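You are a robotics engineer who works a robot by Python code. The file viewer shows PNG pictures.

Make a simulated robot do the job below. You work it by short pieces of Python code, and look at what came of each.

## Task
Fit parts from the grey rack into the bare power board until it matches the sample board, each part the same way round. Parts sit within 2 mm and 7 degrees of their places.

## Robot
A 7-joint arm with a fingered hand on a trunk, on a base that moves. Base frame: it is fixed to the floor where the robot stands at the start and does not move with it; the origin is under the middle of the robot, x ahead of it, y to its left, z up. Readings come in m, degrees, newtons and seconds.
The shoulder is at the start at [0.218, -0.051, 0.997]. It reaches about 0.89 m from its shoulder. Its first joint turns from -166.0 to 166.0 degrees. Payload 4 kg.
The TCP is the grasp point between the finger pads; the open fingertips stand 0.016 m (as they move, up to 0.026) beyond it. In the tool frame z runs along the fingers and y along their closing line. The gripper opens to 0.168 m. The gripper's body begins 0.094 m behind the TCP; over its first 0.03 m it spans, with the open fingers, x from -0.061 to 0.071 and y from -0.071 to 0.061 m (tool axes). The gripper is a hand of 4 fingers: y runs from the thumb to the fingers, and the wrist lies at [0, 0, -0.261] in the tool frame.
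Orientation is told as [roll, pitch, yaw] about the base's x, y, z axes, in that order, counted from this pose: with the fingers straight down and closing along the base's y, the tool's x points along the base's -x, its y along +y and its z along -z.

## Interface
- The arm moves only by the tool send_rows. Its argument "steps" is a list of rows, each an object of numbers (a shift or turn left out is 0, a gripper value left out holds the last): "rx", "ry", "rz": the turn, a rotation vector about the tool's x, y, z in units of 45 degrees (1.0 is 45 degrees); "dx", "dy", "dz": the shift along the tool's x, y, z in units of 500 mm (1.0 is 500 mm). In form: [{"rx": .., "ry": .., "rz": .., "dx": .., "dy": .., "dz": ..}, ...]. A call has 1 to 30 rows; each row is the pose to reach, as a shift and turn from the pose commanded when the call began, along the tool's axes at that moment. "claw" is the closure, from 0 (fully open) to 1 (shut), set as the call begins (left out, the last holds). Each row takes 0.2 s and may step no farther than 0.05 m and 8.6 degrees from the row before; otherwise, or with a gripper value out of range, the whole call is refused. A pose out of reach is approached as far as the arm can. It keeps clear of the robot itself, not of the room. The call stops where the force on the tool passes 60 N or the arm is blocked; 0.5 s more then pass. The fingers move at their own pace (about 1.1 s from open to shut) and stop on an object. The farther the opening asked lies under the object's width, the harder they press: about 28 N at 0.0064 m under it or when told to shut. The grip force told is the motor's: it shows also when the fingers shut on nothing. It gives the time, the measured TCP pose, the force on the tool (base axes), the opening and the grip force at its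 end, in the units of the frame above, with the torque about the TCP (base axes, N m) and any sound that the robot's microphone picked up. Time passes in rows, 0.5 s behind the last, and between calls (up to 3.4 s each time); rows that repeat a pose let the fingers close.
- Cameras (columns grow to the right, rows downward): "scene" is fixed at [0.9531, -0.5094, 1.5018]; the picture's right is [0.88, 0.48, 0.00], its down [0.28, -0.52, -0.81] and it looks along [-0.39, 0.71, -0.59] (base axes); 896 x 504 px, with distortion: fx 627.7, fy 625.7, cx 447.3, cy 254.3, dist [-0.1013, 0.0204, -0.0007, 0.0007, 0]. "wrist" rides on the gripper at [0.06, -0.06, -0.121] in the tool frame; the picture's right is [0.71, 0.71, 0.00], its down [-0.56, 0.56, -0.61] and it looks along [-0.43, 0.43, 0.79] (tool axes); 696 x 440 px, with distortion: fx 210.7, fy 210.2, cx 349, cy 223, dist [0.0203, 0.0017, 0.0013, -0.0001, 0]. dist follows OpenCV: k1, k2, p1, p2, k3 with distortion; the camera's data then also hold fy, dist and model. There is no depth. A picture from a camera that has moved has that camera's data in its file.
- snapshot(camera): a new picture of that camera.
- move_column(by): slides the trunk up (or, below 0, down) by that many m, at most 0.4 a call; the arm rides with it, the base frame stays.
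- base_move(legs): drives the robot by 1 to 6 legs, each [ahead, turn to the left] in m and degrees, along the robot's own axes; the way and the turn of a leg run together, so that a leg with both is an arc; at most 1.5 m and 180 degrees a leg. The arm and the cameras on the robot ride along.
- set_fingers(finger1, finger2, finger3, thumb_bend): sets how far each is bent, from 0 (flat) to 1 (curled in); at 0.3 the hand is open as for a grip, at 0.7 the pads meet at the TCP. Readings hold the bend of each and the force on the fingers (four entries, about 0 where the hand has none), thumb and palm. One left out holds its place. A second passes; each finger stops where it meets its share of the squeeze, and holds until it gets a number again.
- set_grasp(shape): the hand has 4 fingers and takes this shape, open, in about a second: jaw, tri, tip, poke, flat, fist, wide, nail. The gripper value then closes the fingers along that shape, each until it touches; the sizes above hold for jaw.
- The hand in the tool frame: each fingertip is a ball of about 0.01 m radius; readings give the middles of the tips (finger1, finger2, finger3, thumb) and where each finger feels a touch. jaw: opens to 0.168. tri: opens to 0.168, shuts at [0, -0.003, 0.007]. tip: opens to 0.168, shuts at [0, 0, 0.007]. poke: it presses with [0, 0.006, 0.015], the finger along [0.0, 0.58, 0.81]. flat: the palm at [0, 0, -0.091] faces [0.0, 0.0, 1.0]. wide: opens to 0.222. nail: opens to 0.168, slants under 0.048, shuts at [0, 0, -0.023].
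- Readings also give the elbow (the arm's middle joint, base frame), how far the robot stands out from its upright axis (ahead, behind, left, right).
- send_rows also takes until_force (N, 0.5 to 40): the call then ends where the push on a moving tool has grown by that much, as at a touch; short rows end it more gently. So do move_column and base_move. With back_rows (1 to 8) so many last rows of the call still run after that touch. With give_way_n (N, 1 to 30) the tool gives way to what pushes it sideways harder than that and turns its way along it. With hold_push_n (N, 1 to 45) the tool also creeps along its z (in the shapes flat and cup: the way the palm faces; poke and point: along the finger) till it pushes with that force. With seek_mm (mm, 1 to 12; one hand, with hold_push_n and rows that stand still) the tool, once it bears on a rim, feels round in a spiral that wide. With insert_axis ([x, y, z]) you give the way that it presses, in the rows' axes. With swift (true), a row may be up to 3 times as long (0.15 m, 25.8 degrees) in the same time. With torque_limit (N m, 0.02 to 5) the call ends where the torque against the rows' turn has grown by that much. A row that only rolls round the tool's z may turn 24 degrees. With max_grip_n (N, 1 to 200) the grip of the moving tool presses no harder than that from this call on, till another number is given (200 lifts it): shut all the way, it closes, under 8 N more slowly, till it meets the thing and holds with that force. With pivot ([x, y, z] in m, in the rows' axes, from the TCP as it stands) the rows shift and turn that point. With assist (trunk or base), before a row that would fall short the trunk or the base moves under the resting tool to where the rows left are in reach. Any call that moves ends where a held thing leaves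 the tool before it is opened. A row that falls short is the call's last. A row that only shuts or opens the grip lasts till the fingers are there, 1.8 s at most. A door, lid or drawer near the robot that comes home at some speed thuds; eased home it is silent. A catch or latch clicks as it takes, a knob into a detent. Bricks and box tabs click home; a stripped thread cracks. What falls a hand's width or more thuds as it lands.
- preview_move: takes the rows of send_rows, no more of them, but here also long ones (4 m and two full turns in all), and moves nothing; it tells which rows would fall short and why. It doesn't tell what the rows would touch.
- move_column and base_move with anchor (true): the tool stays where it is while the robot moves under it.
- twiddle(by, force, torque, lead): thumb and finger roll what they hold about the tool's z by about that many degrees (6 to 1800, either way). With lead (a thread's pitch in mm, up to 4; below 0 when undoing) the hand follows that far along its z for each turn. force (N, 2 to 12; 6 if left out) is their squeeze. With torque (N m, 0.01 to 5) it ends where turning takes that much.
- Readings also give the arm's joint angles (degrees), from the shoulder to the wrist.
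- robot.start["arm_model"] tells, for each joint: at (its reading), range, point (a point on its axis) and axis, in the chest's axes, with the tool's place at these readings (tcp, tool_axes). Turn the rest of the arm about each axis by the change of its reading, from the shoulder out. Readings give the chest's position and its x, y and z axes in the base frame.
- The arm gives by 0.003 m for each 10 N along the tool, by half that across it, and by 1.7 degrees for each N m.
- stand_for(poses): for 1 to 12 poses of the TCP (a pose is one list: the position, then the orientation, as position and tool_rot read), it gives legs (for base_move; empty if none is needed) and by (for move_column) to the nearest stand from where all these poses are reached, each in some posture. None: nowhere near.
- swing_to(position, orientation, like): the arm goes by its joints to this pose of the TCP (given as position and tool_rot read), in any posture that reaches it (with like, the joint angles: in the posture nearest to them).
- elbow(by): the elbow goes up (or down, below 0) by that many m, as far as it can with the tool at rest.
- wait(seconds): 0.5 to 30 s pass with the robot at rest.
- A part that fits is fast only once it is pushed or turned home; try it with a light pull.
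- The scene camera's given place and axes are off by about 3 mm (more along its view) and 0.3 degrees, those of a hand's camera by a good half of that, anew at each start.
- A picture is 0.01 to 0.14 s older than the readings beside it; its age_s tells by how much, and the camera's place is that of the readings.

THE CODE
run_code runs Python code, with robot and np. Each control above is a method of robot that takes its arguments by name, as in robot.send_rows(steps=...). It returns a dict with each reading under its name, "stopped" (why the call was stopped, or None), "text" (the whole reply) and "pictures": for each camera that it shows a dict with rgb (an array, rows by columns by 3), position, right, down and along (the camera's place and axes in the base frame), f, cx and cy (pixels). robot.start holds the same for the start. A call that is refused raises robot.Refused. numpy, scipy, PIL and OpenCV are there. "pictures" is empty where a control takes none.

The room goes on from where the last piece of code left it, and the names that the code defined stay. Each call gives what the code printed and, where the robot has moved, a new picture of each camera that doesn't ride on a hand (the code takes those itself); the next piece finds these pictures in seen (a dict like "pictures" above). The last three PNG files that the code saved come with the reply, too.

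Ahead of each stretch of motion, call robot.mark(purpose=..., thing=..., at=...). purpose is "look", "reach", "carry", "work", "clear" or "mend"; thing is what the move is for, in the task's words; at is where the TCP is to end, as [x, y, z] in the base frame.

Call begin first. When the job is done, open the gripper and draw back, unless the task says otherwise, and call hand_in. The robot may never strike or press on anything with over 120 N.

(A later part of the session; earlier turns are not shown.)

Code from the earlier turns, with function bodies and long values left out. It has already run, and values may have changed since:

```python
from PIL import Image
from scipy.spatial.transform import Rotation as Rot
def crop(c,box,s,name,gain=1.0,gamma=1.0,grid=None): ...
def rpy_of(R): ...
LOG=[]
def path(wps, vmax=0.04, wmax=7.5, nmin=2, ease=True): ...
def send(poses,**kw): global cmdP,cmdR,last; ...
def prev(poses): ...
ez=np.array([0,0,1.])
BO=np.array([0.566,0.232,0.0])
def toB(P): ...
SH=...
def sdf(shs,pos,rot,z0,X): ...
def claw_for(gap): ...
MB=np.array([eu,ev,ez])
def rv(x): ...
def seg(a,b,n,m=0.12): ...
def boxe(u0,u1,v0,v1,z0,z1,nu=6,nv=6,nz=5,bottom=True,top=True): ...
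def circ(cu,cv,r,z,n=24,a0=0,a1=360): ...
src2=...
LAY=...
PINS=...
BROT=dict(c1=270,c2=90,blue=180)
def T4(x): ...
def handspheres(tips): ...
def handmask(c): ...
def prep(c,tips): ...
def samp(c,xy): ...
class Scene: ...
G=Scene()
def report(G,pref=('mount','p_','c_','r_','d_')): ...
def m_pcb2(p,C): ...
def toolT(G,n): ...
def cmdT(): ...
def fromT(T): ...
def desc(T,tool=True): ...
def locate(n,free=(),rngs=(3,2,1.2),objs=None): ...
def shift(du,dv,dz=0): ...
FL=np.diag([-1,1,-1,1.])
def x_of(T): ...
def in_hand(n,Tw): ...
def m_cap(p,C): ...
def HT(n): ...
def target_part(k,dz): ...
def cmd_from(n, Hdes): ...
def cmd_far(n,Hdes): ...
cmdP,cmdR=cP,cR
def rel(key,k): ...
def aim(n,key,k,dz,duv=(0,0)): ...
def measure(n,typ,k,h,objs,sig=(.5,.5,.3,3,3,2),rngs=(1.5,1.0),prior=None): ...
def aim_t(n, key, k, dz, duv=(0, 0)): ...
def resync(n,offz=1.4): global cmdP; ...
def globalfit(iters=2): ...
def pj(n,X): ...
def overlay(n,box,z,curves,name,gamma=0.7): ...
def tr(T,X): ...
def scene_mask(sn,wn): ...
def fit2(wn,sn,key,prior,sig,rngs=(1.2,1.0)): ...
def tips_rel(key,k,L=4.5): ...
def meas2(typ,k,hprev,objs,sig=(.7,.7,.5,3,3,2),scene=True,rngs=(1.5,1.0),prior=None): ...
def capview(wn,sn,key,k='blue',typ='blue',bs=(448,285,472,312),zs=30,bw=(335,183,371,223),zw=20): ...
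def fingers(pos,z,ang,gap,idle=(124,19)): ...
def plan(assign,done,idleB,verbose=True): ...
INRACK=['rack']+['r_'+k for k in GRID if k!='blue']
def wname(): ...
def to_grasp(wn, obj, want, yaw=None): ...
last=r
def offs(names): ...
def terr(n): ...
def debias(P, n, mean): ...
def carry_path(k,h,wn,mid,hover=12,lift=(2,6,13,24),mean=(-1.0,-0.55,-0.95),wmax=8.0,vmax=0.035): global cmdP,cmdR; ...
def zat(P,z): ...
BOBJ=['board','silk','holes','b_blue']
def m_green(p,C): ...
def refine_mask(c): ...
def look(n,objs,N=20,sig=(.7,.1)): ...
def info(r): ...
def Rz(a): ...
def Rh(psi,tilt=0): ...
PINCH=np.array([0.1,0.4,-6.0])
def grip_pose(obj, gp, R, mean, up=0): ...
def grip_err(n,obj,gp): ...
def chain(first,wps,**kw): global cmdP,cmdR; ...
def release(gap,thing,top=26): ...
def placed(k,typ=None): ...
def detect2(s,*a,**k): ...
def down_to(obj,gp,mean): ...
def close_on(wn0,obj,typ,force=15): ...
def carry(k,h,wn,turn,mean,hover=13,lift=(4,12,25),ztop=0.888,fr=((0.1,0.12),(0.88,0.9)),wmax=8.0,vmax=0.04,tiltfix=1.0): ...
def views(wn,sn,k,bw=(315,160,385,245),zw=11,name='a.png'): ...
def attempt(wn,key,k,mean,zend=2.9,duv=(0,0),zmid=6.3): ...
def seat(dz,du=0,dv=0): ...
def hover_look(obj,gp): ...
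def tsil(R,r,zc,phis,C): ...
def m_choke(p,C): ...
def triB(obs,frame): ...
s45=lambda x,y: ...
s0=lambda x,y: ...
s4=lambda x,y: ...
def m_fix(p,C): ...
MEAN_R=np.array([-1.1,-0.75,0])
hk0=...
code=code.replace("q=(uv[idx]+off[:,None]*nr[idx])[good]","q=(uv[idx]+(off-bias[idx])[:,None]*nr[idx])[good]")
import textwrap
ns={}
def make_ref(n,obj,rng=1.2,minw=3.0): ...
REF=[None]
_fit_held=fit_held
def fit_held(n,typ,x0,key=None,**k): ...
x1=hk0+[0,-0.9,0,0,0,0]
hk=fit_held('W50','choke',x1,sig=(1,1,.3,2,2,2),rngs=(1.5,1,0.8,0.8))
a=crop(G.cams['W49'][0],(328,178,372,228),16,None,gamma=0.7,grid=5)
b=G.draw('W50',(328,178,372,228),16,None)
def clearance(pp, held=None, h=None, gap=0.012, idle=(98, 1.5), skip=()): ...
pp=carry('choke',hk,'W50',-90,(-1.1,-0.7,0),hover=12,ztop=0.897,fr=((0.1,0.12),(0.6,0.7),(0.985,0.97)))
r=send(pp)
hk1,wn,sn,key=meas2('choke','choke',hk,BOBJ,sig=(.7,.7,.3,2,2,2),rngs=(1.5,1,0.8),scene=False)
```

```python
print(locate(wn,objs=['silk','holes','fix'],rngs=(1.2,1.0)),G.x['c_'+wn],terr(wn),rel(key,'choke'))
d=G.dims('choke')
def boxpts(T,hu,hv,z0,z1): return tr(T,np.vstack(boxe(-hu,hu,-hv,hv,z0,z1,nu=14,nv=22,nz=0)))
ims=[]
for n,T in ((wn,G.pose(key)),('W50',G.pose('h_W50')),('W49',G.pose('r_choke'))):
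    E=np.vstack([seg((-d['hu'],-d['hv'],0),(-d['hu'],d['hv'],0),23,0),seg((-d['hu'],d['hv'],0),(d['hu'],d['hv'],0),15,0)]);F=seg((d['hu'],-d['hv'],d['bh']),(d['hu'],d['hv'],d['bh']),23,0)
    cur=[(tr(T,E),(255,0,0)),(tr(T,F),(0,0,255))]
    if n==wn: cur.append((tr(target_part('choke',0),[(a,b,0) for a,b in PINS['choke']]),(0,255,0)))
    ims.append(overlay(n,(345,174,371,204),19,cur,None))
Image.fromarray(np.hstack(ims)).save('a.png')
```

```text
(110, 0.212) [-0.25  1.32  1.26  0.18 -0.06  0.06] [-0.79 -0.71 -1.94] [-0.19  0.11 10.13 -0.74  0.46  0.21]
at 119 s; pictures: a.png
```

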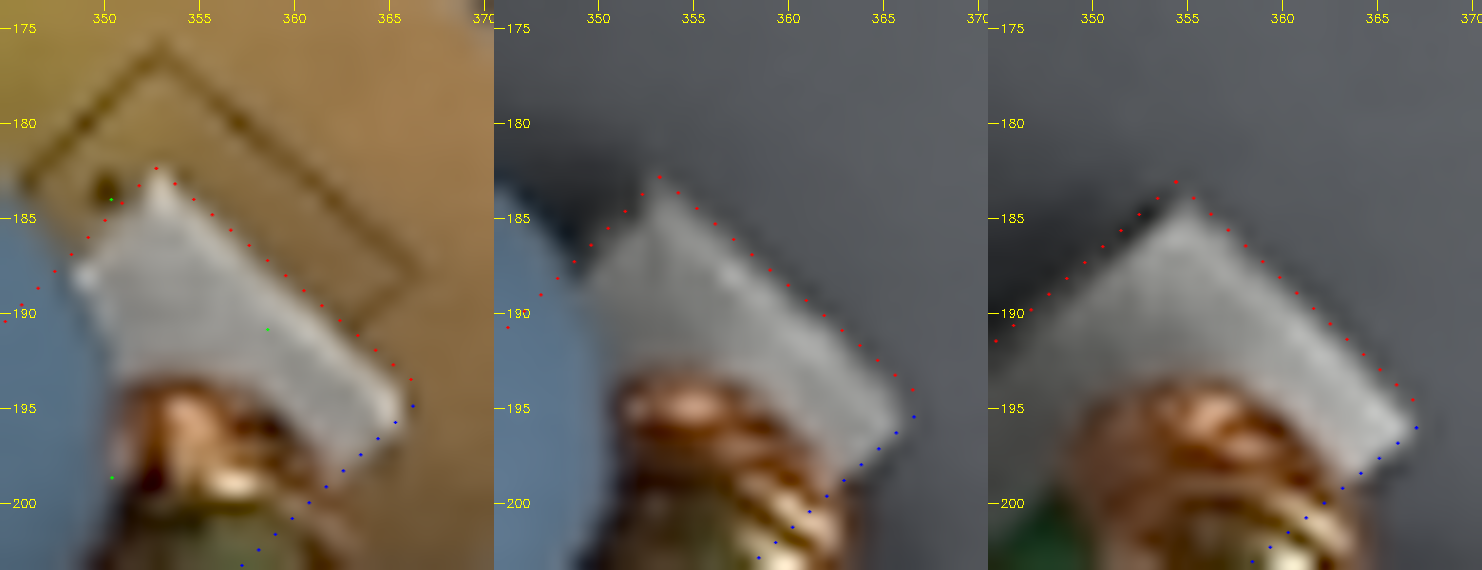

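```python
hb=hk1.copy();print(toB(last['position'])*[1,1,1000]-cmdT()[:3,3])
MEAN=np.array([-1.0,-0.7,-0.4])
r=attempt(wn,key,'choke',MEAN,zend=2.7)
hh,wn,sn,key=meas2('choke','choke',hb,['silk','holes','fix']+[b for b in BOBJ if b.startswith('b_')],sig=(.4,.4,.3,1,1,1),rngs=(1,0.8),scene=False)
views(wn,sn,'choke',bw=(325,165,380,230),zw=13)
```

```text
[-0.4  -2.01 -3.29]
shift [ 0.42 -0.07 -1.54] [6.3, 4.5, 2.7, 2.7, 2.7]
None 119.7 F [1.7, -1.5, 6.2] ['mean force: [0.41, -0.78, 5.01]', 'touch: [-, [0.0007, 0.004, 0.0064], -, [0.0003, -0.0063, 0.005]]'] [0.0002, 0.0113, 0.0063] [-0.0001, -0.0114, 0.0055] 14.7
h_W52 [ -0.02   0.72 -20.43  -0.72  -2.4   92.63] sd [0.1  0.15 0.26 0.45 0.36 0.5 ] 49 0.232
   wrist only [ 0.7   0.37  2.44 -1.16  0.14 -0.61] (106, 0.199)
W52 est-cmd [-0.25 -0.33 -0.66 -0.04  0.5   0.01] REL [ 0.7   0.37  2.44 -1.16  0.14 -0.61] tips [ 0.69  0.28 -2.06]
at 120 s; pictures: scene, a.png
```

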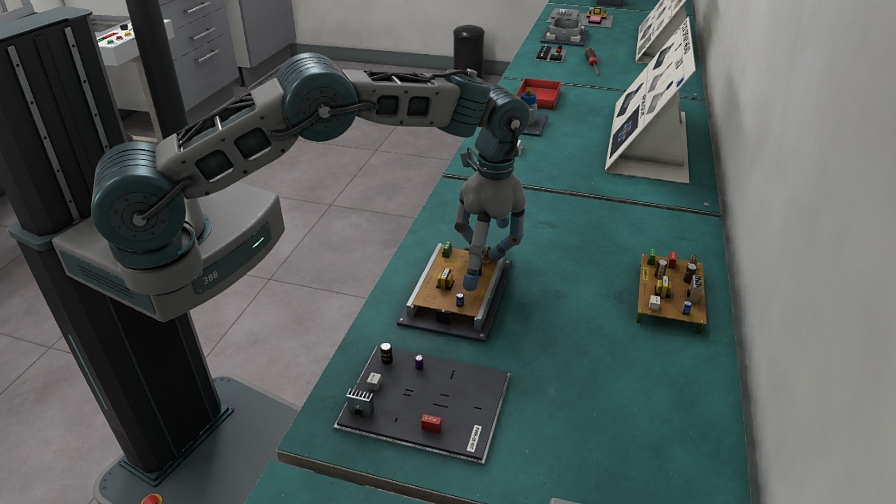

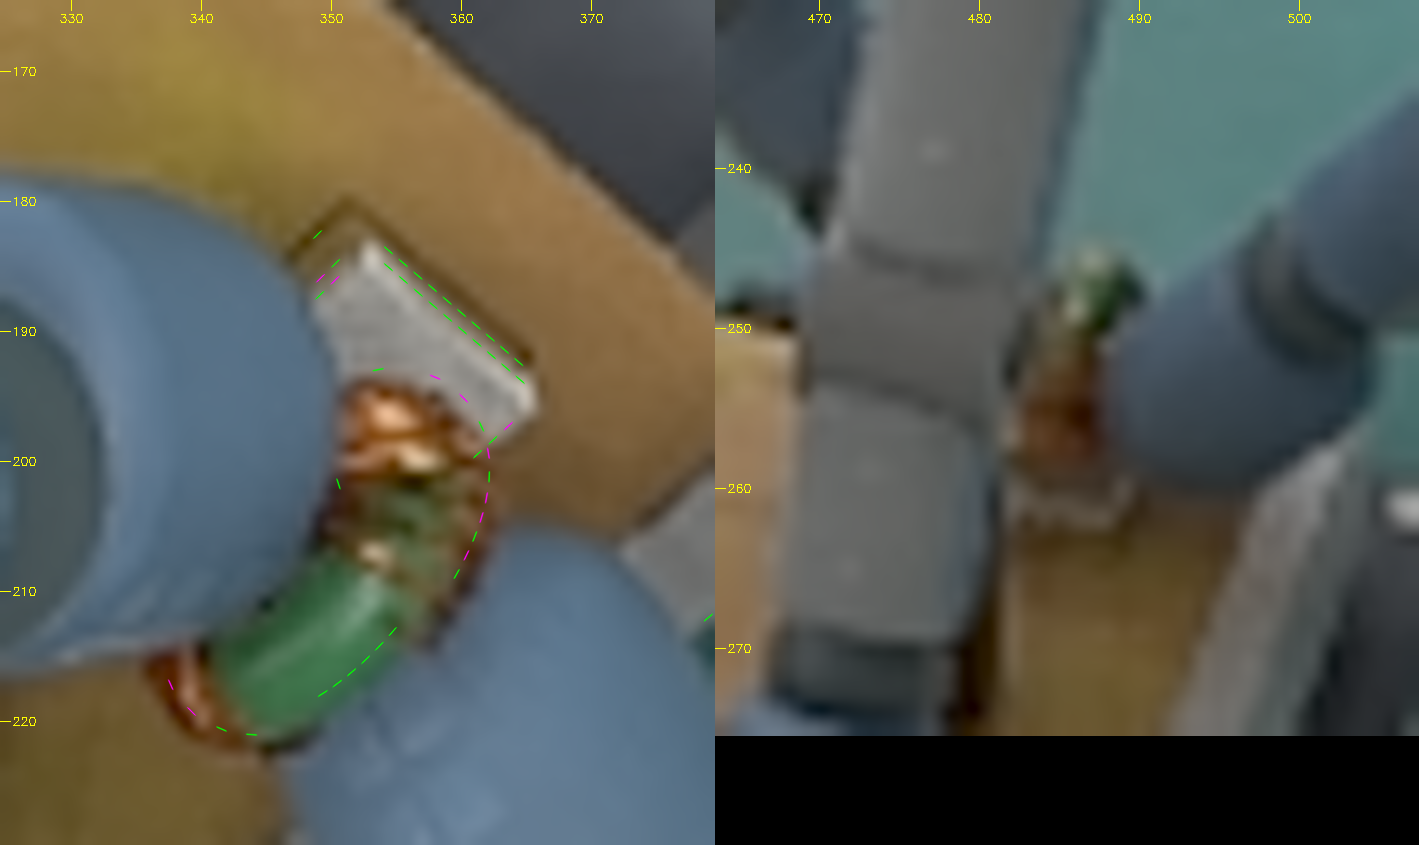

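```python
import inspect
print(BOBJ,INRACK,LAY,PINS,BROT)
x,wn,sn,key=meas2('choke','choke',hh,BOBJ,sig=(.7,.7,2.0,3,3,2),rngs=(2.5,1.5,1.0),scene=True)
views(wn,sn,'choke')
```

```text
['board', 'silk', 'holes', 'b_blue', 'b_green', 'b_trafo', 'fix', 'b_c2'] ['rack', 'r_capA', 'r_purple', 'r_relay', 'r_sink', 'r_red'] {'green': (-38, 64), 'red': (-2, 64), 'choke': (35, 64), 'c1': (-22, 24), 'c2': (28, 24), 'trafo': (-16, -22), 'sink': (34, -22), 'relay': (-30, -64), 'blue': (22, -66)} {'green': [(0, -7.62), (0, 0), (0, 7.62)], 'red': [(0, -11.25), (0, 11.25)], 'choke': [(-4.5, -5), (-4.5, 5), (4.5, -5), (4.5, 5)], 'c1': [(0, -3.75), (0, 3.75)], 'c2': [(0, -3.75), (0, 3.75)], 'trafo': [(-10, -10), (-10, -5), (-10, 0), (-10, 5), (-10, 10), (10, -5), (10, 0), (10, 5)], 'sink': [(-9.2, -2.54), (-9.2, 0), (-9.2, 2.54), (-4.6, -13), (-4.6, 13)], 'relay': [(-5, -6), (-5, 6), (5, 6), (5, 2)], 'blue': [(-2.5, 0), (2.5, 0)]} {'c1': 270, 'c2': 90, 'blue': 180}
h_W53 [ -0.65  -0.08 -18.52  -1.01  -0.75  92.53] sd [0.17 0.23 0.55 0.56 0.44 0.58] 57 0.284
   wrist only [ 0.01  0.97  4.4  -1.47  1.77 -0.71] (118, 0.244)
h_W53 [ -0.78  -0.22 -18.11  -1.18  -0.98  92.61] sd [0.11 0.17 0.32 0.46 0.39 0.57] [('W53', 57, 0.4), ('S53', 2, 0.01)]
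W53 est-cmd [-0.27 -0.42 -0.64 -0.01  0.5   0.01] REL [-0.09  1.12  4.82 -1.63  1.53 -0.63] tips [-0.22  0.99  0.32]
at 120 s; pictures: a.png
```

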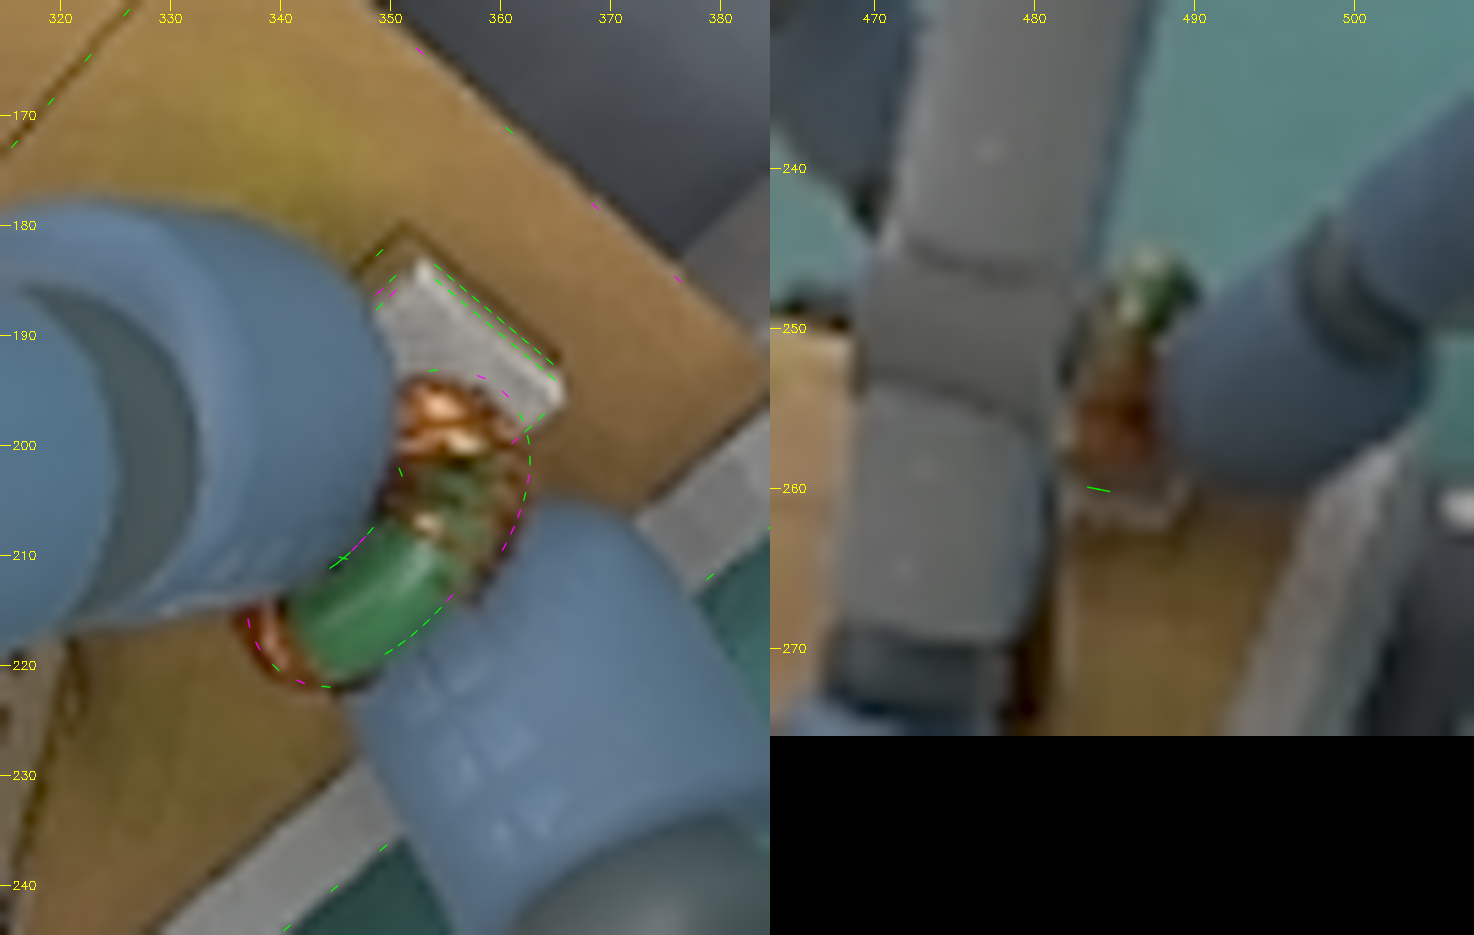

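```python
P1=shift(0,0,2.0);P2=shift(0.0,-0.9,3.2)
robot.mark(purpose='mend',thing='choke',at=[float(a) for a in P2])
r=send([(P1,cmdR),(P2,cmdR),(P2,cmdR)]);info(r)
h2,wn,sn,key=meas2('choke','choke',(np.array(hb)+x)/2,BOBJ,sig=(.7,.7,1.0,3,3,2),rngs=(2.5,1.5,1.0),scene=True)
views(wn,sn,'choke')
```

```text
None 121.3 F [0.2, 0.4, -0.5] ['touch: [-, [0.0007, 0.0041, 0.0059], -, [0.0004, -0.006, 0.0044]]'] [0.0002, 0.0113, 0.0063] [-0.0001, -0.0114, 0.0055] 15.3
h_W54 [ -0.55  -0.06 -18.72  -0.85  -1.08  93.13] sd [0.15 0.18 0.48 0.54 0.39 0.5 ] 57 0.273
   wrist only [-0.33 -0.05  6.73 -1.46  1.59 -0.03] (123, 0.219)
h_W54 [ -0.54  -0.06 -18.67  -1.34  -1.26  93.36] sd [0.12 0.14 0.32 0.43 0.36 0.48] [('W54', 55, 0.3), ('S54', 2, 0.03)]
W54 est-cmd [-0.57 -0.38 -1.31 -0.15  0.31  0.1 ] REL [-0.32 -0.07  6.78 -1.94  1.41  0.21] tips [-0.43 -0.22  2.29]
at 121 s; pictures: scene, a.png
```

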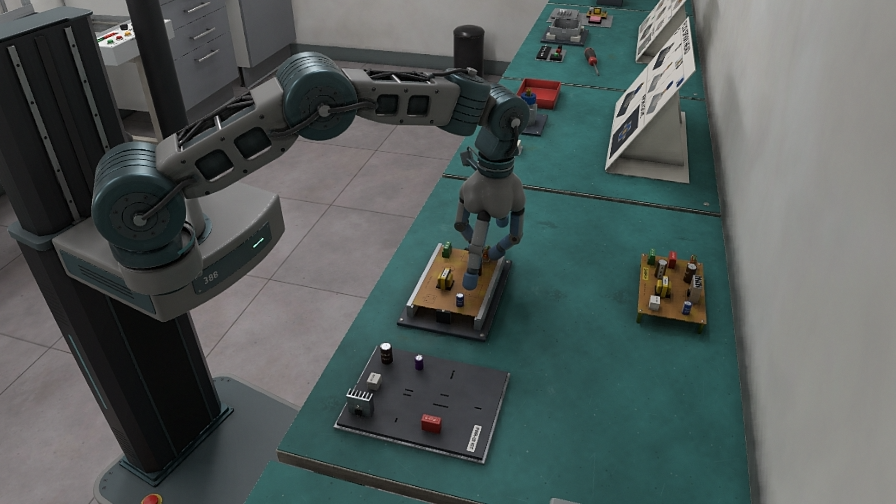

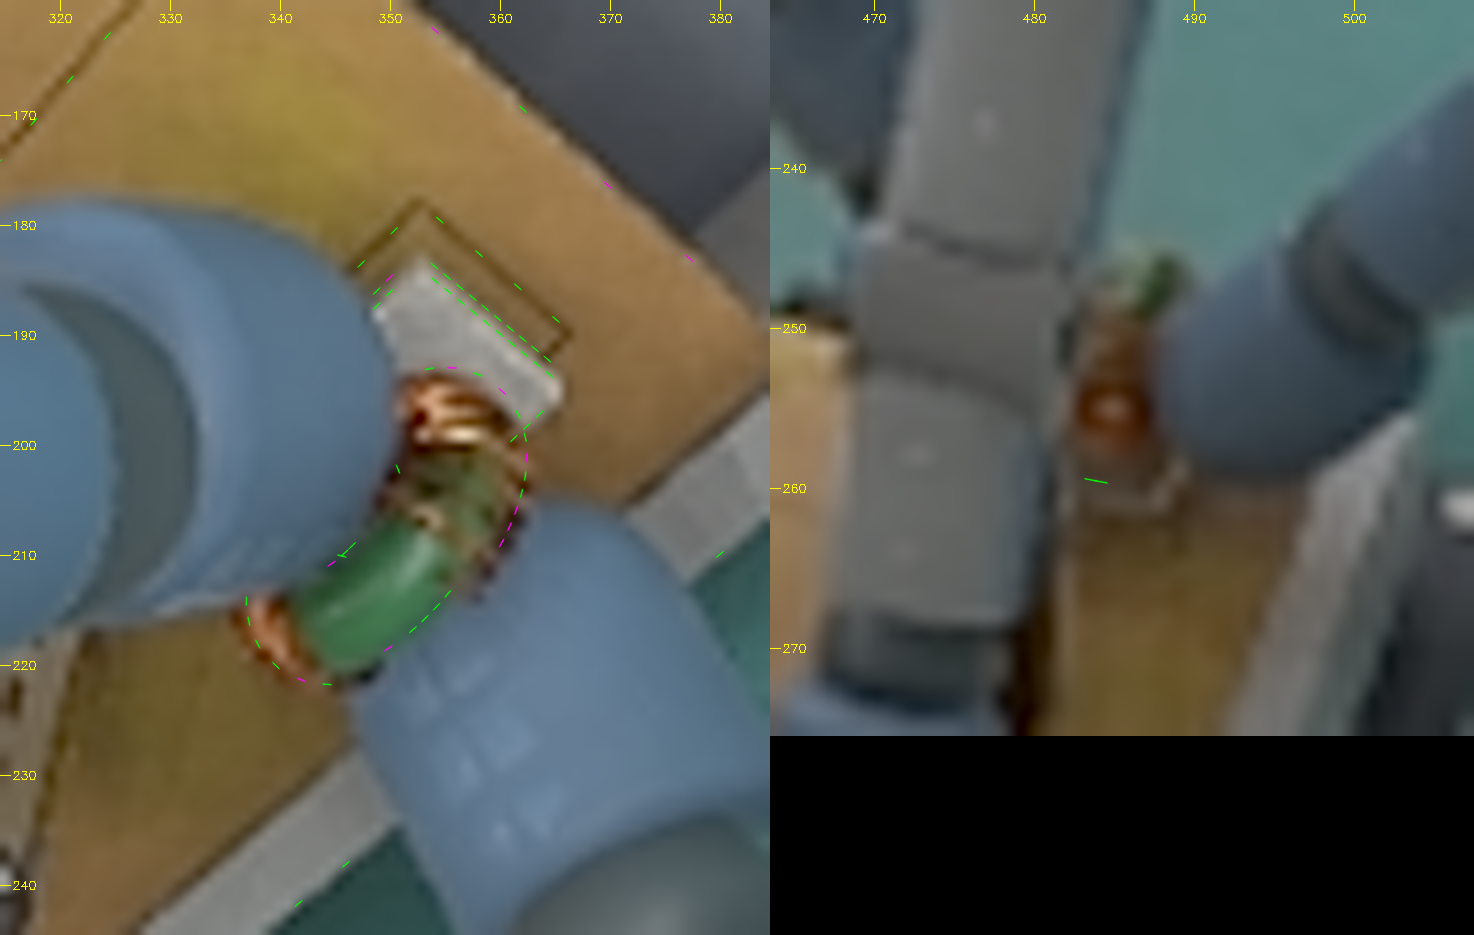

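```python
P1=shift(0.3,0.15,-1.2);P2=shift(0.3,0.15,-2.6);P3=shift(0.3,0.15,-3.8)
robot.mark(purpose='carry',thing='choke',at=[float(a) for a in P3])
r=send([(P1,cmdR),(P2,cmdR),(P3,cmdR),(P3,cmdR),(P3,cmdR)]);info(r)
h3,wn,sn,key=meas2('choke','choke',h2,BOBJ,sig=(.7,.7,1.0,3,3,2),rngs=(2.5,1.5,1.0),scene=True)
views(wn,sn,'choke')
```

```text
None 122.4 F [0.8, 0.0, 0.3] ['mean force: [0.27, 0.54, -0.03]', 'touch: [-, [0.0002, 0.0049, 0.0066], -, [0.0007, -0.0056, 0.0048]]'] [0.0002, 0.0113, 0.0063] [-0.0001, -0.0114, 0.0055] 14.8
h_W55 [ -0.35   0.36 -19.75   0.81  -0.79  92.38] sd [0.15 0.18 0.45 0.52 0.39 0.51] 56 0.258
   wrist only [ 0.32 -0.1   2.35  0.1   1.76 -0.81] (122, 0.266)
h_W55 [ -0.23   0.6  -20.29   1.65  -0.85  92.89] sd [0.11 0.13 0.27 0.45 0.36 0.48] [('W55', 56, 0.25), ('S55', 3, 0.01)]
W55 est-cmd [-0.61 -0.32 -0.84 -0.04  0.25  0.1 ] REL [ 0.53 -0.24  1.8   0.96  1.71 -0.32] tips [ 0.4  -0.16 -2.7 ]
at 122 s; pictures: scene, a.png
```

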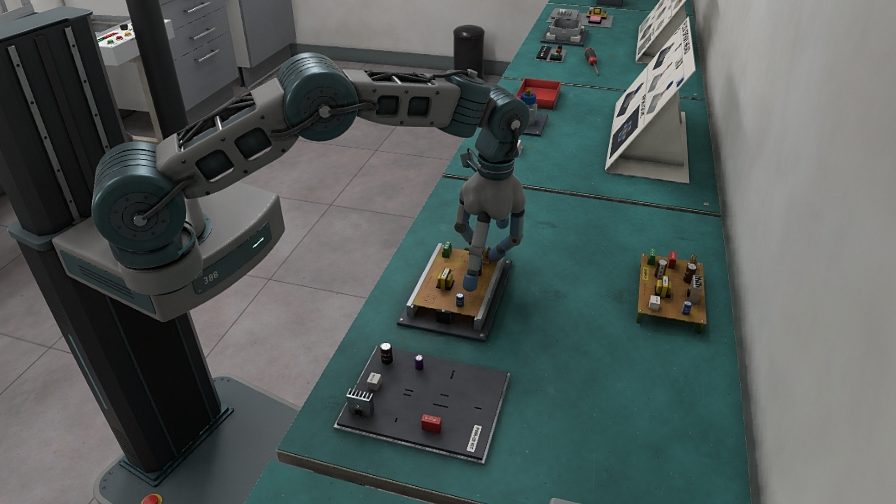

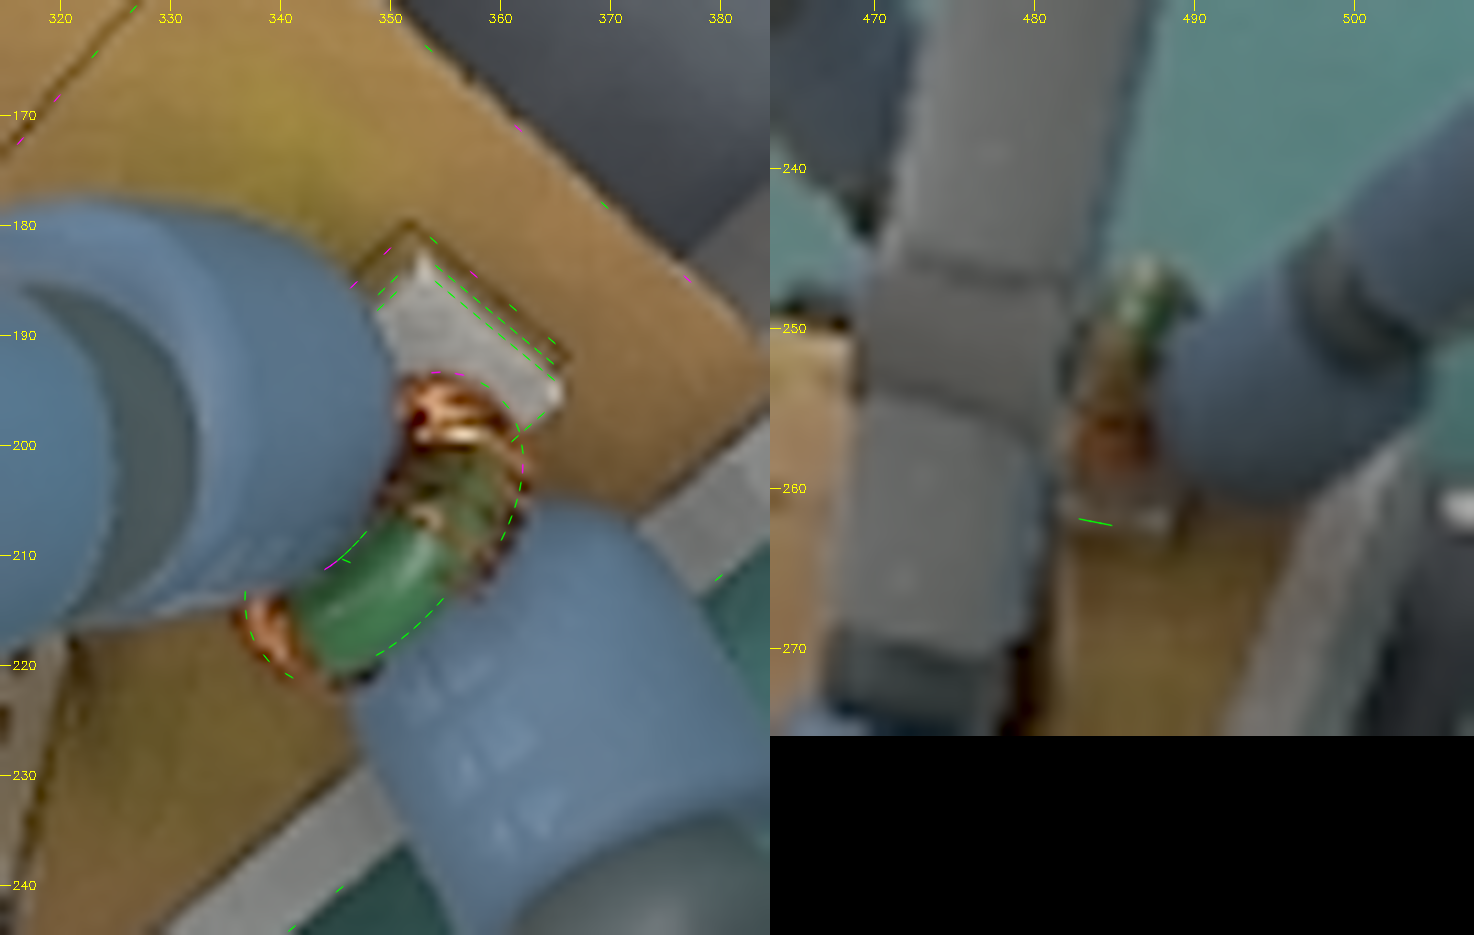

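```python
robot.mark(purpose='work',thing='choke',at=[float(a) for a in shift(0,0,-4.0)])
r=seat(4.0)
h4,wn,sn,key=meas2('choke','choke',h2,BOBJ,sig=(.7,.7,1.0,3,3,2),rngs=(2.5,1.5,1.0),scene=True)
views(wn,sn,'choke')
```

```text
None 123.3 F [-0.4, 1.5, 2.1] ['mean force: [-0.82, 0.64, 2.45]', 'touch: [-, [-0.0003, 0.0046, 0.0057], -, [0.0001, -0.0056, 0.0052]]'] [0.0002, 0.0113, 0.0063] [-0.0001, -0.0114, 0.0055] 15.0
h_W56 [ -0.79   0.15 -18.7   -0.83  -1.2   93.  ] sd [0.15 0.2  0.47 0.51 0.4  0.54] 54 0.188
   wrist only [ 0.41  0.04  0.74 -1.43  1.31 -0.11] (114, 0.235)
h_W56 [ -0.88   0.02 -18.4   -0.96  -1.15  92.96] sd [0.11 0.16 0.31 0.45 0.37 0.54] [('W56', 54, 0.35), ('S56', 2, 0.0)]
W56 est-cmd [-0.41 -0.67  0.49  0.01  0.34  0.15] REL [ 0.3   0.14  1.04 -1.56  1.35 -0.14] tips [ 0.19  0.02 -3.45]
at 123 s; pictures: scene, a.png
```

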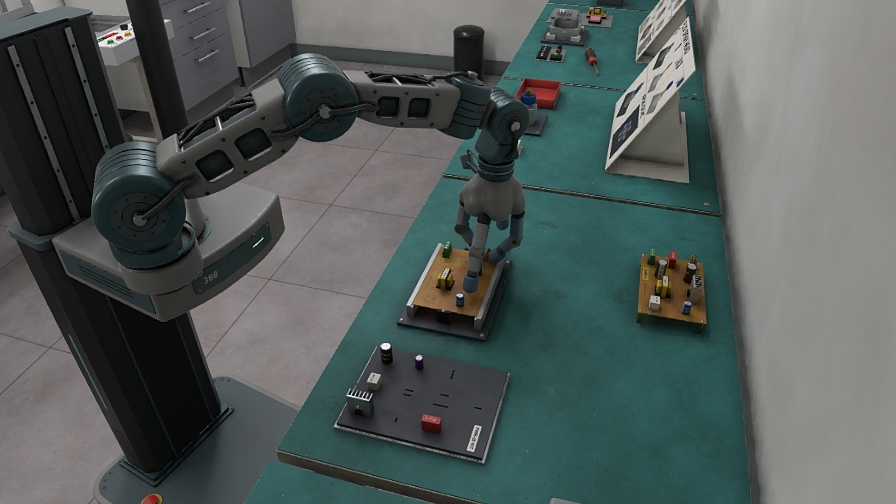

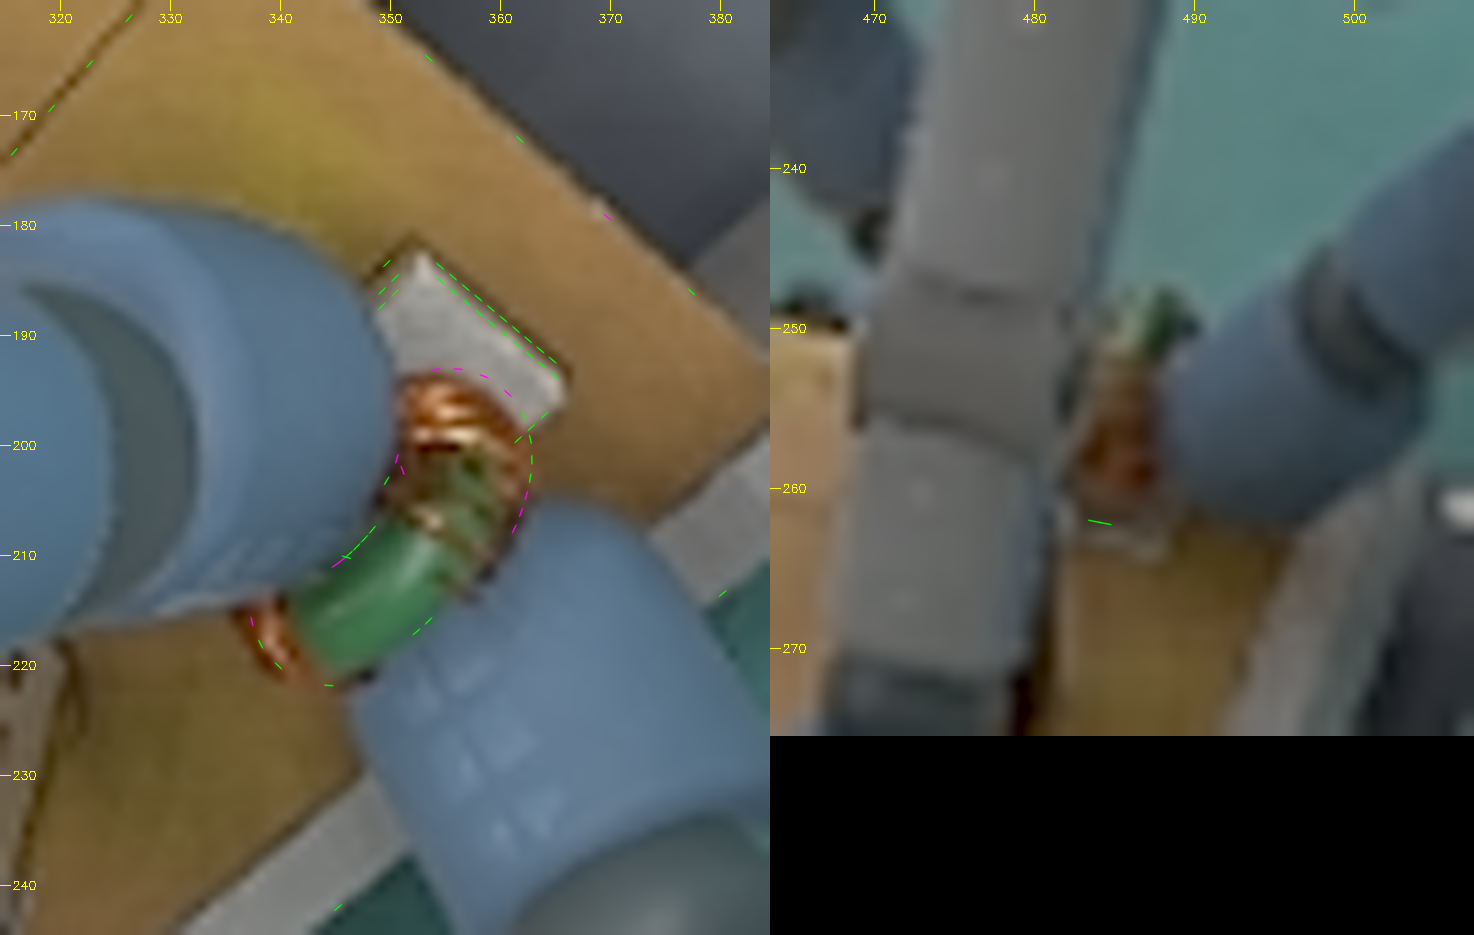

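```python
print(SH); print(G.x['r_red'], G.pose('r_red')); print([ (k,desc(G.pose(k))) for k in INRACK])
print(MEAN_R, MEAN if 'MEAN' in globals() else None, PINCH, toB(cmdP), rpy_of(cmdR))
```

```text
{'green': [('b', 0, 0, 6, 11.3, 0, 11), ('b', 0.2, 0, 4.5, 11.3, 11, 20.6)], 'red': [('b', 0, 0, 5.85, 12.8, 0, 20.2)], 'choke': [('b', 0, 0, 6.9, 11, 0, 2), ('b', 0, 0, 5, 11.5, 8, 20), ('b', 0, 0, 5, 7, 2, 25)], 'c1': [('c', 0, 0, 8.7, 0, 30.5)], 'c2': [('c', 0, 0, 8.7, 0, 30.5)], 'trafo': [('b', 0, 0, 12.9, 12.8, 0, 3), ('b', 0, 0, 12, 10.5, 4, 20), ('b', 0, 0, 3.8, 15.1, 3, 24.6)], 'sink': [('b', 0.85, 0, 7, 17, 0, 34.4), ('b', -8.5, 0, 2.5, 5, 3, 14)], 'relay': [('b', 0, 0, 7.7, 9.5, 0, 15)], 'blue': [('c', 0, 0, 6.3, 0, 20.3)], 'purple': [('c', 0, 0, 6.3, 0, 20.3)]}
[ 25.84 -52.09   0.     0.     0.    90.6 ] [[  -0.01   -1.      0.     46.05]
 [   1.     -0.01    0.   -295.86]
 [   0.      0.      1.    812.19]
 [   0.      0.      0.      1.  ]]
[('rack', array([  20.39, -243.68,  812.19,  180.  ,    0.  ,  179.79])), ('r_capA', array([ -57.26, -191.47,  812.19,  180.  ,    0.  ,   -2.21])), ('r_purple', array([  -5.31, -191.69,  812.19, -180.  ,    0.  ,  -90.32])), ('r_relay', array([ -57.41, -243.37,  812.19,  180.  ,    0.  ,   -0.09])), ('r_sink', array([ -57.59, -294.92,  812.19, -180.  ,    0.  ,  -90.24])), ('r_red', array([  46.05, -295.86,  812.19,  180.  ,    0.  ,  -89.61]))]
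[-1.1  -0.75  0.  ] [-1.  -0.7 -0.4] [ 0.1  0.4 -6. ] [38.29 69.83  0.85] [ -2.57  -0.86 -80.98]
at 123 s; pictures: none, as the robot has not moved
```

```python
def clr_at(pos,z,ang,gap,idle,objs):
    X,Rr=fingers(pos,z,ang,gap,idle);X=tr(G.pose('board'),X);out={}
    for o in objs:
        k=o[2:];sh=SH['c1' if k in('capA','capB') else k];out[o]=round(float((sdf(sh,(0,0),0,0,tr(np.linalg.inv(G.pose(o)),X))-Rr).min()),1)
    return out
placed('choke');REF[0]=None
bs=[b for b in BOBJ if b.startswith('b_')]
for z in(12,14,16):
    for gap,idle in((25.6,(98,1.5)),(36,(124,19))):
        print(z,gap,clr_at(LAY['red'],z,90,gap,idle,bs))
print(clr_at(LAY['choke'],14,0,38,(124,19),bs))
```

```text
12 25.6 {'b_blue': 71.1, 'b_green': 20.9, 'b_trafo': 23.4, 'b_c2': 10.2, 'b_choke': 22.5}
12 36 {'b_blue': 66.8, 'b_green': 23.1, 'b_trafo': 19.4, 'b_c2': 9.8, 'b_choke': 24.6}
14 25.6 {'b_blue': 72.1, 'b_green': 21.2, 'b_trafo': 24.5, 'b_c2': 10.4, 'b_choke': 22.5}
14 36 {'b_blue': 67.9, 'b_green': 23.4, 'b_trafo': 20.5, 'b_c2': 9.8, 'b_choke': 24.6}
16 25.6 {'b_blue': 73.1, 'b_green': 21.6, 'b_trafo': 25.6, 'b_c2': 10.7, 'b_choke': 22.5}
16 36 {'b_blue': 69.0, 'b_green': 23.7, 'b_trafo': 21.6, 'b_c2': 10.0, 'b_choke': 24.6}
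{'b_blue': 5.0, 'b_green': 18.2, 'b_trafo': 37.2, 'b_c2': 25.6, 'b_choke': 12.5}
at 123 s; pictures: none, as the robot has not moved
```

```python
print(r['fingertips'],r['bend'])
T=toolT(G,wn);Bi=np.linalg.inv(G.pose('board'))
for f in(0,2):
    a=np.array(r['fingertips'][f])*1000;sg=np.sign(a[0]);b=np.array([sg*124,0,-13.])
    for t in np.linspace(0,1,6):
        X=tr(T,[a+(b-a)*t+[0,0,2*np.sin(np.pi*t)]]);d=sdf(SH['blue'],(0,0),0,0,tr(np.linalg.inv(G.pose('b_blue')),X))-10
        print(f,round(t,1),tr(Bi,X)[0],d)
# how the idle fingers moved in earlier releases
for i,(P,R,q) in enumerate(LOG[-25:]): print(i,q['time'],np.round(np.array(q['fingertips'])*1000,1).tolist(),q['gripper_force'])
```

```text
[[0.0993, -0.0002, 0.0049], [0.0002, 0.0113, 0.0063], [-0.1, 0.0001, 0.0036], [-0.0001, -0.0114, 0.0055]] [0.26, 0.7, 0.25, 0.67]
0 0.0 [ 41.43 162.33  14.68] [212.86]
0 0.2 [ 41.85 167.28  17.03] [217.82]
0 0.4 [ 42.3  172.23  19.84] [222.79]
0 0.6 [ 42.77 177.18  23.37] [227.79]
0 0.8 [ 43.28 182.14  27.62] [232.86]
0 1.0 [ 43.81 187.1   32.33] [238.03]
2 0.0 [ 30.7  -36.66  17.76] [14.31]
2 0.2 [ 30.51 -41.43  19.95] [9.7]
2 0.4 [ 30.34 -46.21  22.58] [5.35]
2 0.6 [ 30.21 -50.98  25.94] [2.2]
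2 0.8 [ 30.1  -55.74  30.03] [1.86]
2 1.0 [ 30.02 -60.5   34.57] [4.67]
0 74.6 [[97.7, 0.3, 5.2], [0.2, 9.1, 6.1], [-98.6, 0.6, 5.3], [0.1, -12.2, 5.8]] 14.6
1 76.9 [[124.0, 0.3, -13.7], [0.2, 26.5, 6.4], [-124.2, 0.1, -12.2], [0.2, -26.0, 7.4]] 0.2
2 80.4 [[124.0, 0.3, -13.7], [0.2, 26.5, 6.4], [-124.2, 0.1, -12.2], [0.2, -26.0, 7.4]] 0.0
3 82.5 [[124.0, 0.3, -13.7], [0.2, 26.5, 6.4], [-124.2, 0.1, -12.2], [0.2, -26.0, 7.4]] 0.0
4 84.0 [[111.6, 0.5, -2.9], [-0.2, 19.0, 6.4], [-110.9, -0.3, -2.0], [0.4, -16.5, 6.3]] 15.0
5 87.9 [[96.7, 0.1, 5.0], [-0.2, 19.0, 6.4], [-97.4, 0.1, 4.9], [0.4, -16.5, 6.3]] 15.1
6 89.4 [[96.7, 0.1, 5.0], [-0.2, 19.0, 6.4], [-97.4, 0.1, 4.9], [0.4, -16.5, 6.3]] 15.7
7 90.3 [[96.7, 0.1, 5.0], [0.1, 17.9, 5.5], [-97.4, 0.1, 4.9], [0.0, -18.1, 6.7]] 15.4
8 92.2 [[123.8, 0.4, -12.7], [0.1, 26.8, 6.1], [-124.4, -0.8, -12.3], [-0.4, -25.5, 5.6]] 0.1
9 95.4 [[123.8, 0.4, -12.7], [0.1, 26.8, 6.1], [-124.4, -0.8, -12.3], [-0.4, -25.5, 5.6]] 0.2
10 97.2 [[123.8, 0.4, -12.7], [0.1, 26.8, 6.1], [-124.4, -0.8, -12.3], [-0.4, -25.5, 5.6]] 0.1
11 97.8 [[123.8, 0.4, -12.7], [0.1, 26.8, 6.1], [-124.4, -0.8, -12.3], [-0.4, -25.5, 5.6]] 0.0
12 99.5 [[114.0, -0.2, -5.3], [0.2, 16.1, 6.0], [-113.4, -0.4, -3.8], [0.6, -15.0, 5.1]] 15.5
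13 103.4 [[97.8, -0.1, 4.7], [0.2, 16.1, 6.0], [-96.2, -0.4, 4.9], [0.6, -15.0, 5.1]] 15.3
14 105.5 [[97.8, -0.1, 4.7], [0.2, 16.1, 6.0], [-96.2, -0.4, 4.9], [0.6, -15.0, 5.1]] 14.9
15 106.4 [[97.8, -0.1, 4.7], [0.2, 15.1, 5.8], [-96.2, -0.4, 4.9], [-0.6, -15.3, 6.2]] 15.5
16 108.3 [[124.4, -0.3, -13.7], [0.6, 22.1, 7.0], [-124.6, -0.5, -12.3], [0.0, -23.7, 6.2]] 0.0
17 111.4 [[124.4, -0.3, -13.7], [0.6, 22.1, 7.0], [-124.6, -0.5, -12.3], [0.0, -23.7, 6.2]] 0.1
18 112.8 [[124.4, -0.3, -13.7], [0.6, 22.1, 7.0], [-124.6, -0.5, -12.3], [0.0, -23.7, 6.2]] 0.2
19 114.5 [[111.6, 0.1, -2.8], [0.2, 11.3, 6.3], [-113.9, 0.8, -4.0], [0.0, -13.2, 5.7]] 14.7
20 118.6 [[99.3, -0.2, 4.9], [0.2, 11.3, 6.3], [-100.0, 0.1, 3.6], [-0.1, -11.4, 5.5]] 14.7
21 119.7 [[99.3, -0.2, 4.9], [0.2, 11.3, 6.3], [-100.0, 0.1, 3.6], [-0.1, -11.4, 5.5]] 14.7
22 121.3 [[99.3, -0.2, 4.9], [0.2, 11.3, 6.3], [-100.0, 0.1, 3.6], [-0.1, -11.4, 5.5]] 15.3
23 122.4 [[99.3, -0.2, 4.9], [0.2, 11.3, 6.3], [-100.0, 0.1, 3.6], [-0.1, -11.4, 5.5]] 14.8
24 123.3 [[99.3, -0.2, 4.9], [0.2, 11.3, 6.3], [-100.0, 0.1, 3.6], [-0.1, -11.4, 5.5]] 15.0
at 123 s; pictures: none, as the robot has not moved
```

```python
p0=cmdP.copy();R_=cmdR.copy()
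robot.mark(purpose='clear',thing='choke',at=[float(a) for a in p0+ez*0.032])
r=send([(p0+ez*z/1000,R_@rv([0,t,0])) for z,t in((0.6,-0.6),(6,-1.5),(18,-1.5),(32,-1.0))],claw=claw_for(0.038));info(r);print(r['text'][-400:])
wn=wname();c=look(wn,BOBJ);print(wn,locate(wn,objs=[o for o in BOBJ if o!='board']))
Image.fromarray(G.draw(wn,(290,130,420,250),9,None)).save('a.png')
```

```text
None 124.6 F [0.7, -0.6, 0.4] [] [0.0009, 0.0278, 0.0063] [0.0005, -0.028, 0.0069] 0.0
t angles: [35.0, -86.8, 58.7, 50.3, -0.8, 74.4, 43.4]
elbow: [0.4229, 0.0915, 1.2031]
joints allow a turn about the tool's z of: [130.0, -290.0]
trunk travel left (down, up): [-0.581, 0.009]
robot x, y, heading: [0.0802, 0.0022, 0.1]
stands out: [0.589, 0.255, 0.442, 0.267]
chest position: [0.0785, 0.0006, 1.0972]
chest axes: [[1.0, -0.0001, -0.0002], [0.0001, 1.0, -0.0001], [0.0002, 0.0001, 1.0]]
W57 (103, 0.233)
at 125 s; pictures: scene, a.png
```

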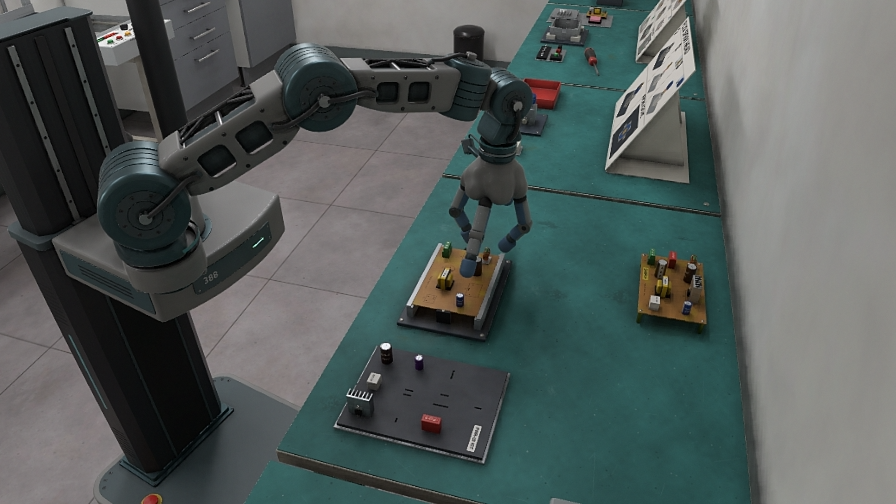

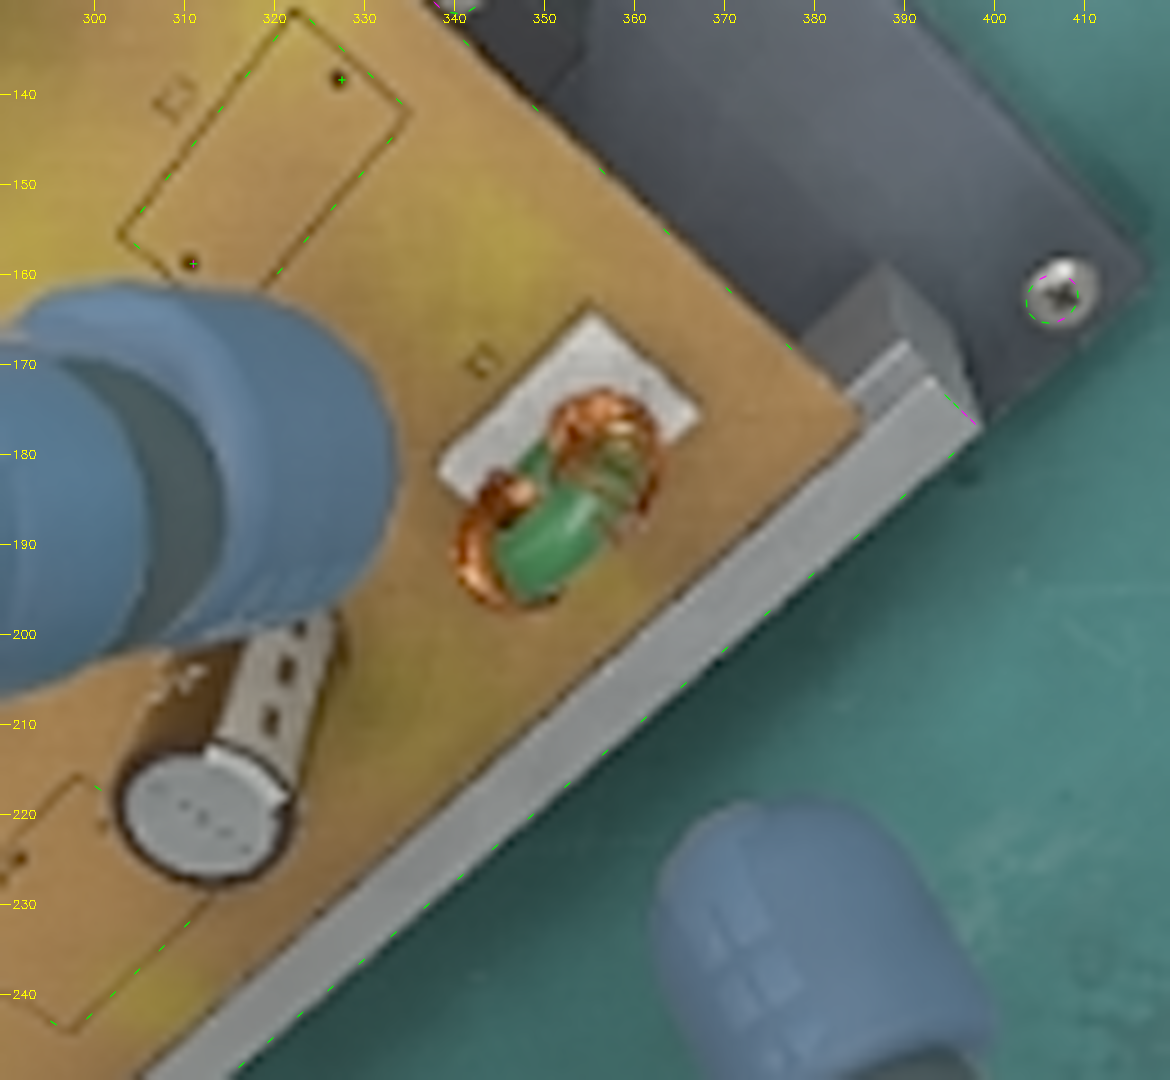

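```python
GP=(0,0,14)
Rg=Rh(-90+0.4,0);Ph=grip_pose('r_red',GP,Rg,MEAN_R,26)
p0=cmdP.copy()
wps=[(zat(p0+(Ph-p0)*0.06,0.893),cmdR),(zat(p0+(Ph-p0)*0.5,0.893),Rg),(zat(p0+(Ph-p0)*0.9,0.878),Rg),(Ph,Rg)]
pp=path(wps);print(len(pp),toB(Ph),clearance(pp,None,None,0.038,(124,19)))
prev(pp)
```

```text
12 [  47.   -295.22    0.86] {'r_capA': 64.4, 'r_purple': 42.1, 'r_relay': 68.6, 'r_sink': 40.6, 'r_red': 15.4, 'b_blue': 24.2, 'b_green': 39.5, 'b_trafo': 27.1, 'b_c2': 16.5, 'b_choke': 22.2}
every row is in reach
fingertips at the last pose, as now bent (base frame): [[0.649, 0.072, 0.869], [0.704, -0.04, 0.852], [0.704, -0.165, 0.869], [0.649, -0.053, 0.851]]
at 125 s; pictures: scene
```

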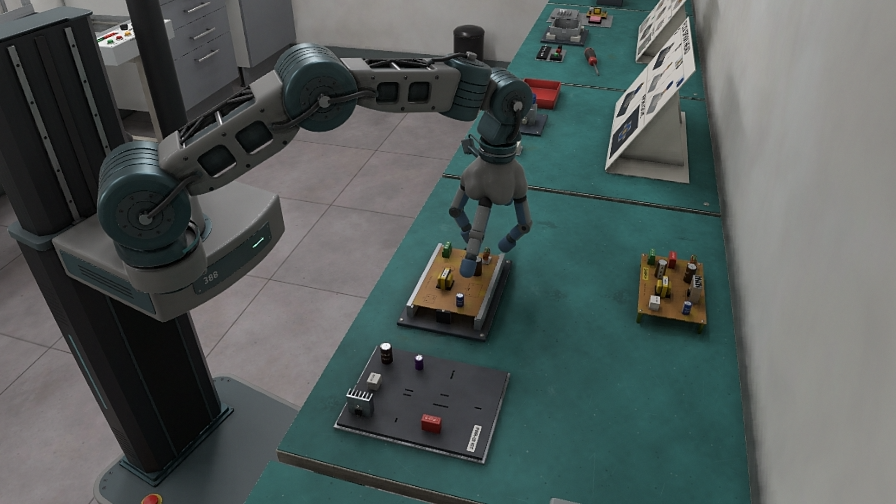

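```python
robot.mark(purpose='reach',thing='red film capacitor',at=[float(a) for a in Ph-ez*0.026])
r=send(pp);info(r)
wn=hover_look('r_red',GP)
Image.fromarray(G.draw(wn,(290,130,420,250),9,None)).save('a.png')
```

```text
None 127.5 F [0.8, 0.1, 0.1] [] [0.0009, 0.0278, 0.0063] [0.0005, -0.028, 0.0069] 0.0
W58 (223, 0.233) est-cmd [-1.09 -0.91 -0.11 -0.17  0.24  0.2 ] [ -0.12   0.05 -25.89]
at 127 s; pictures: scene, a.png
```

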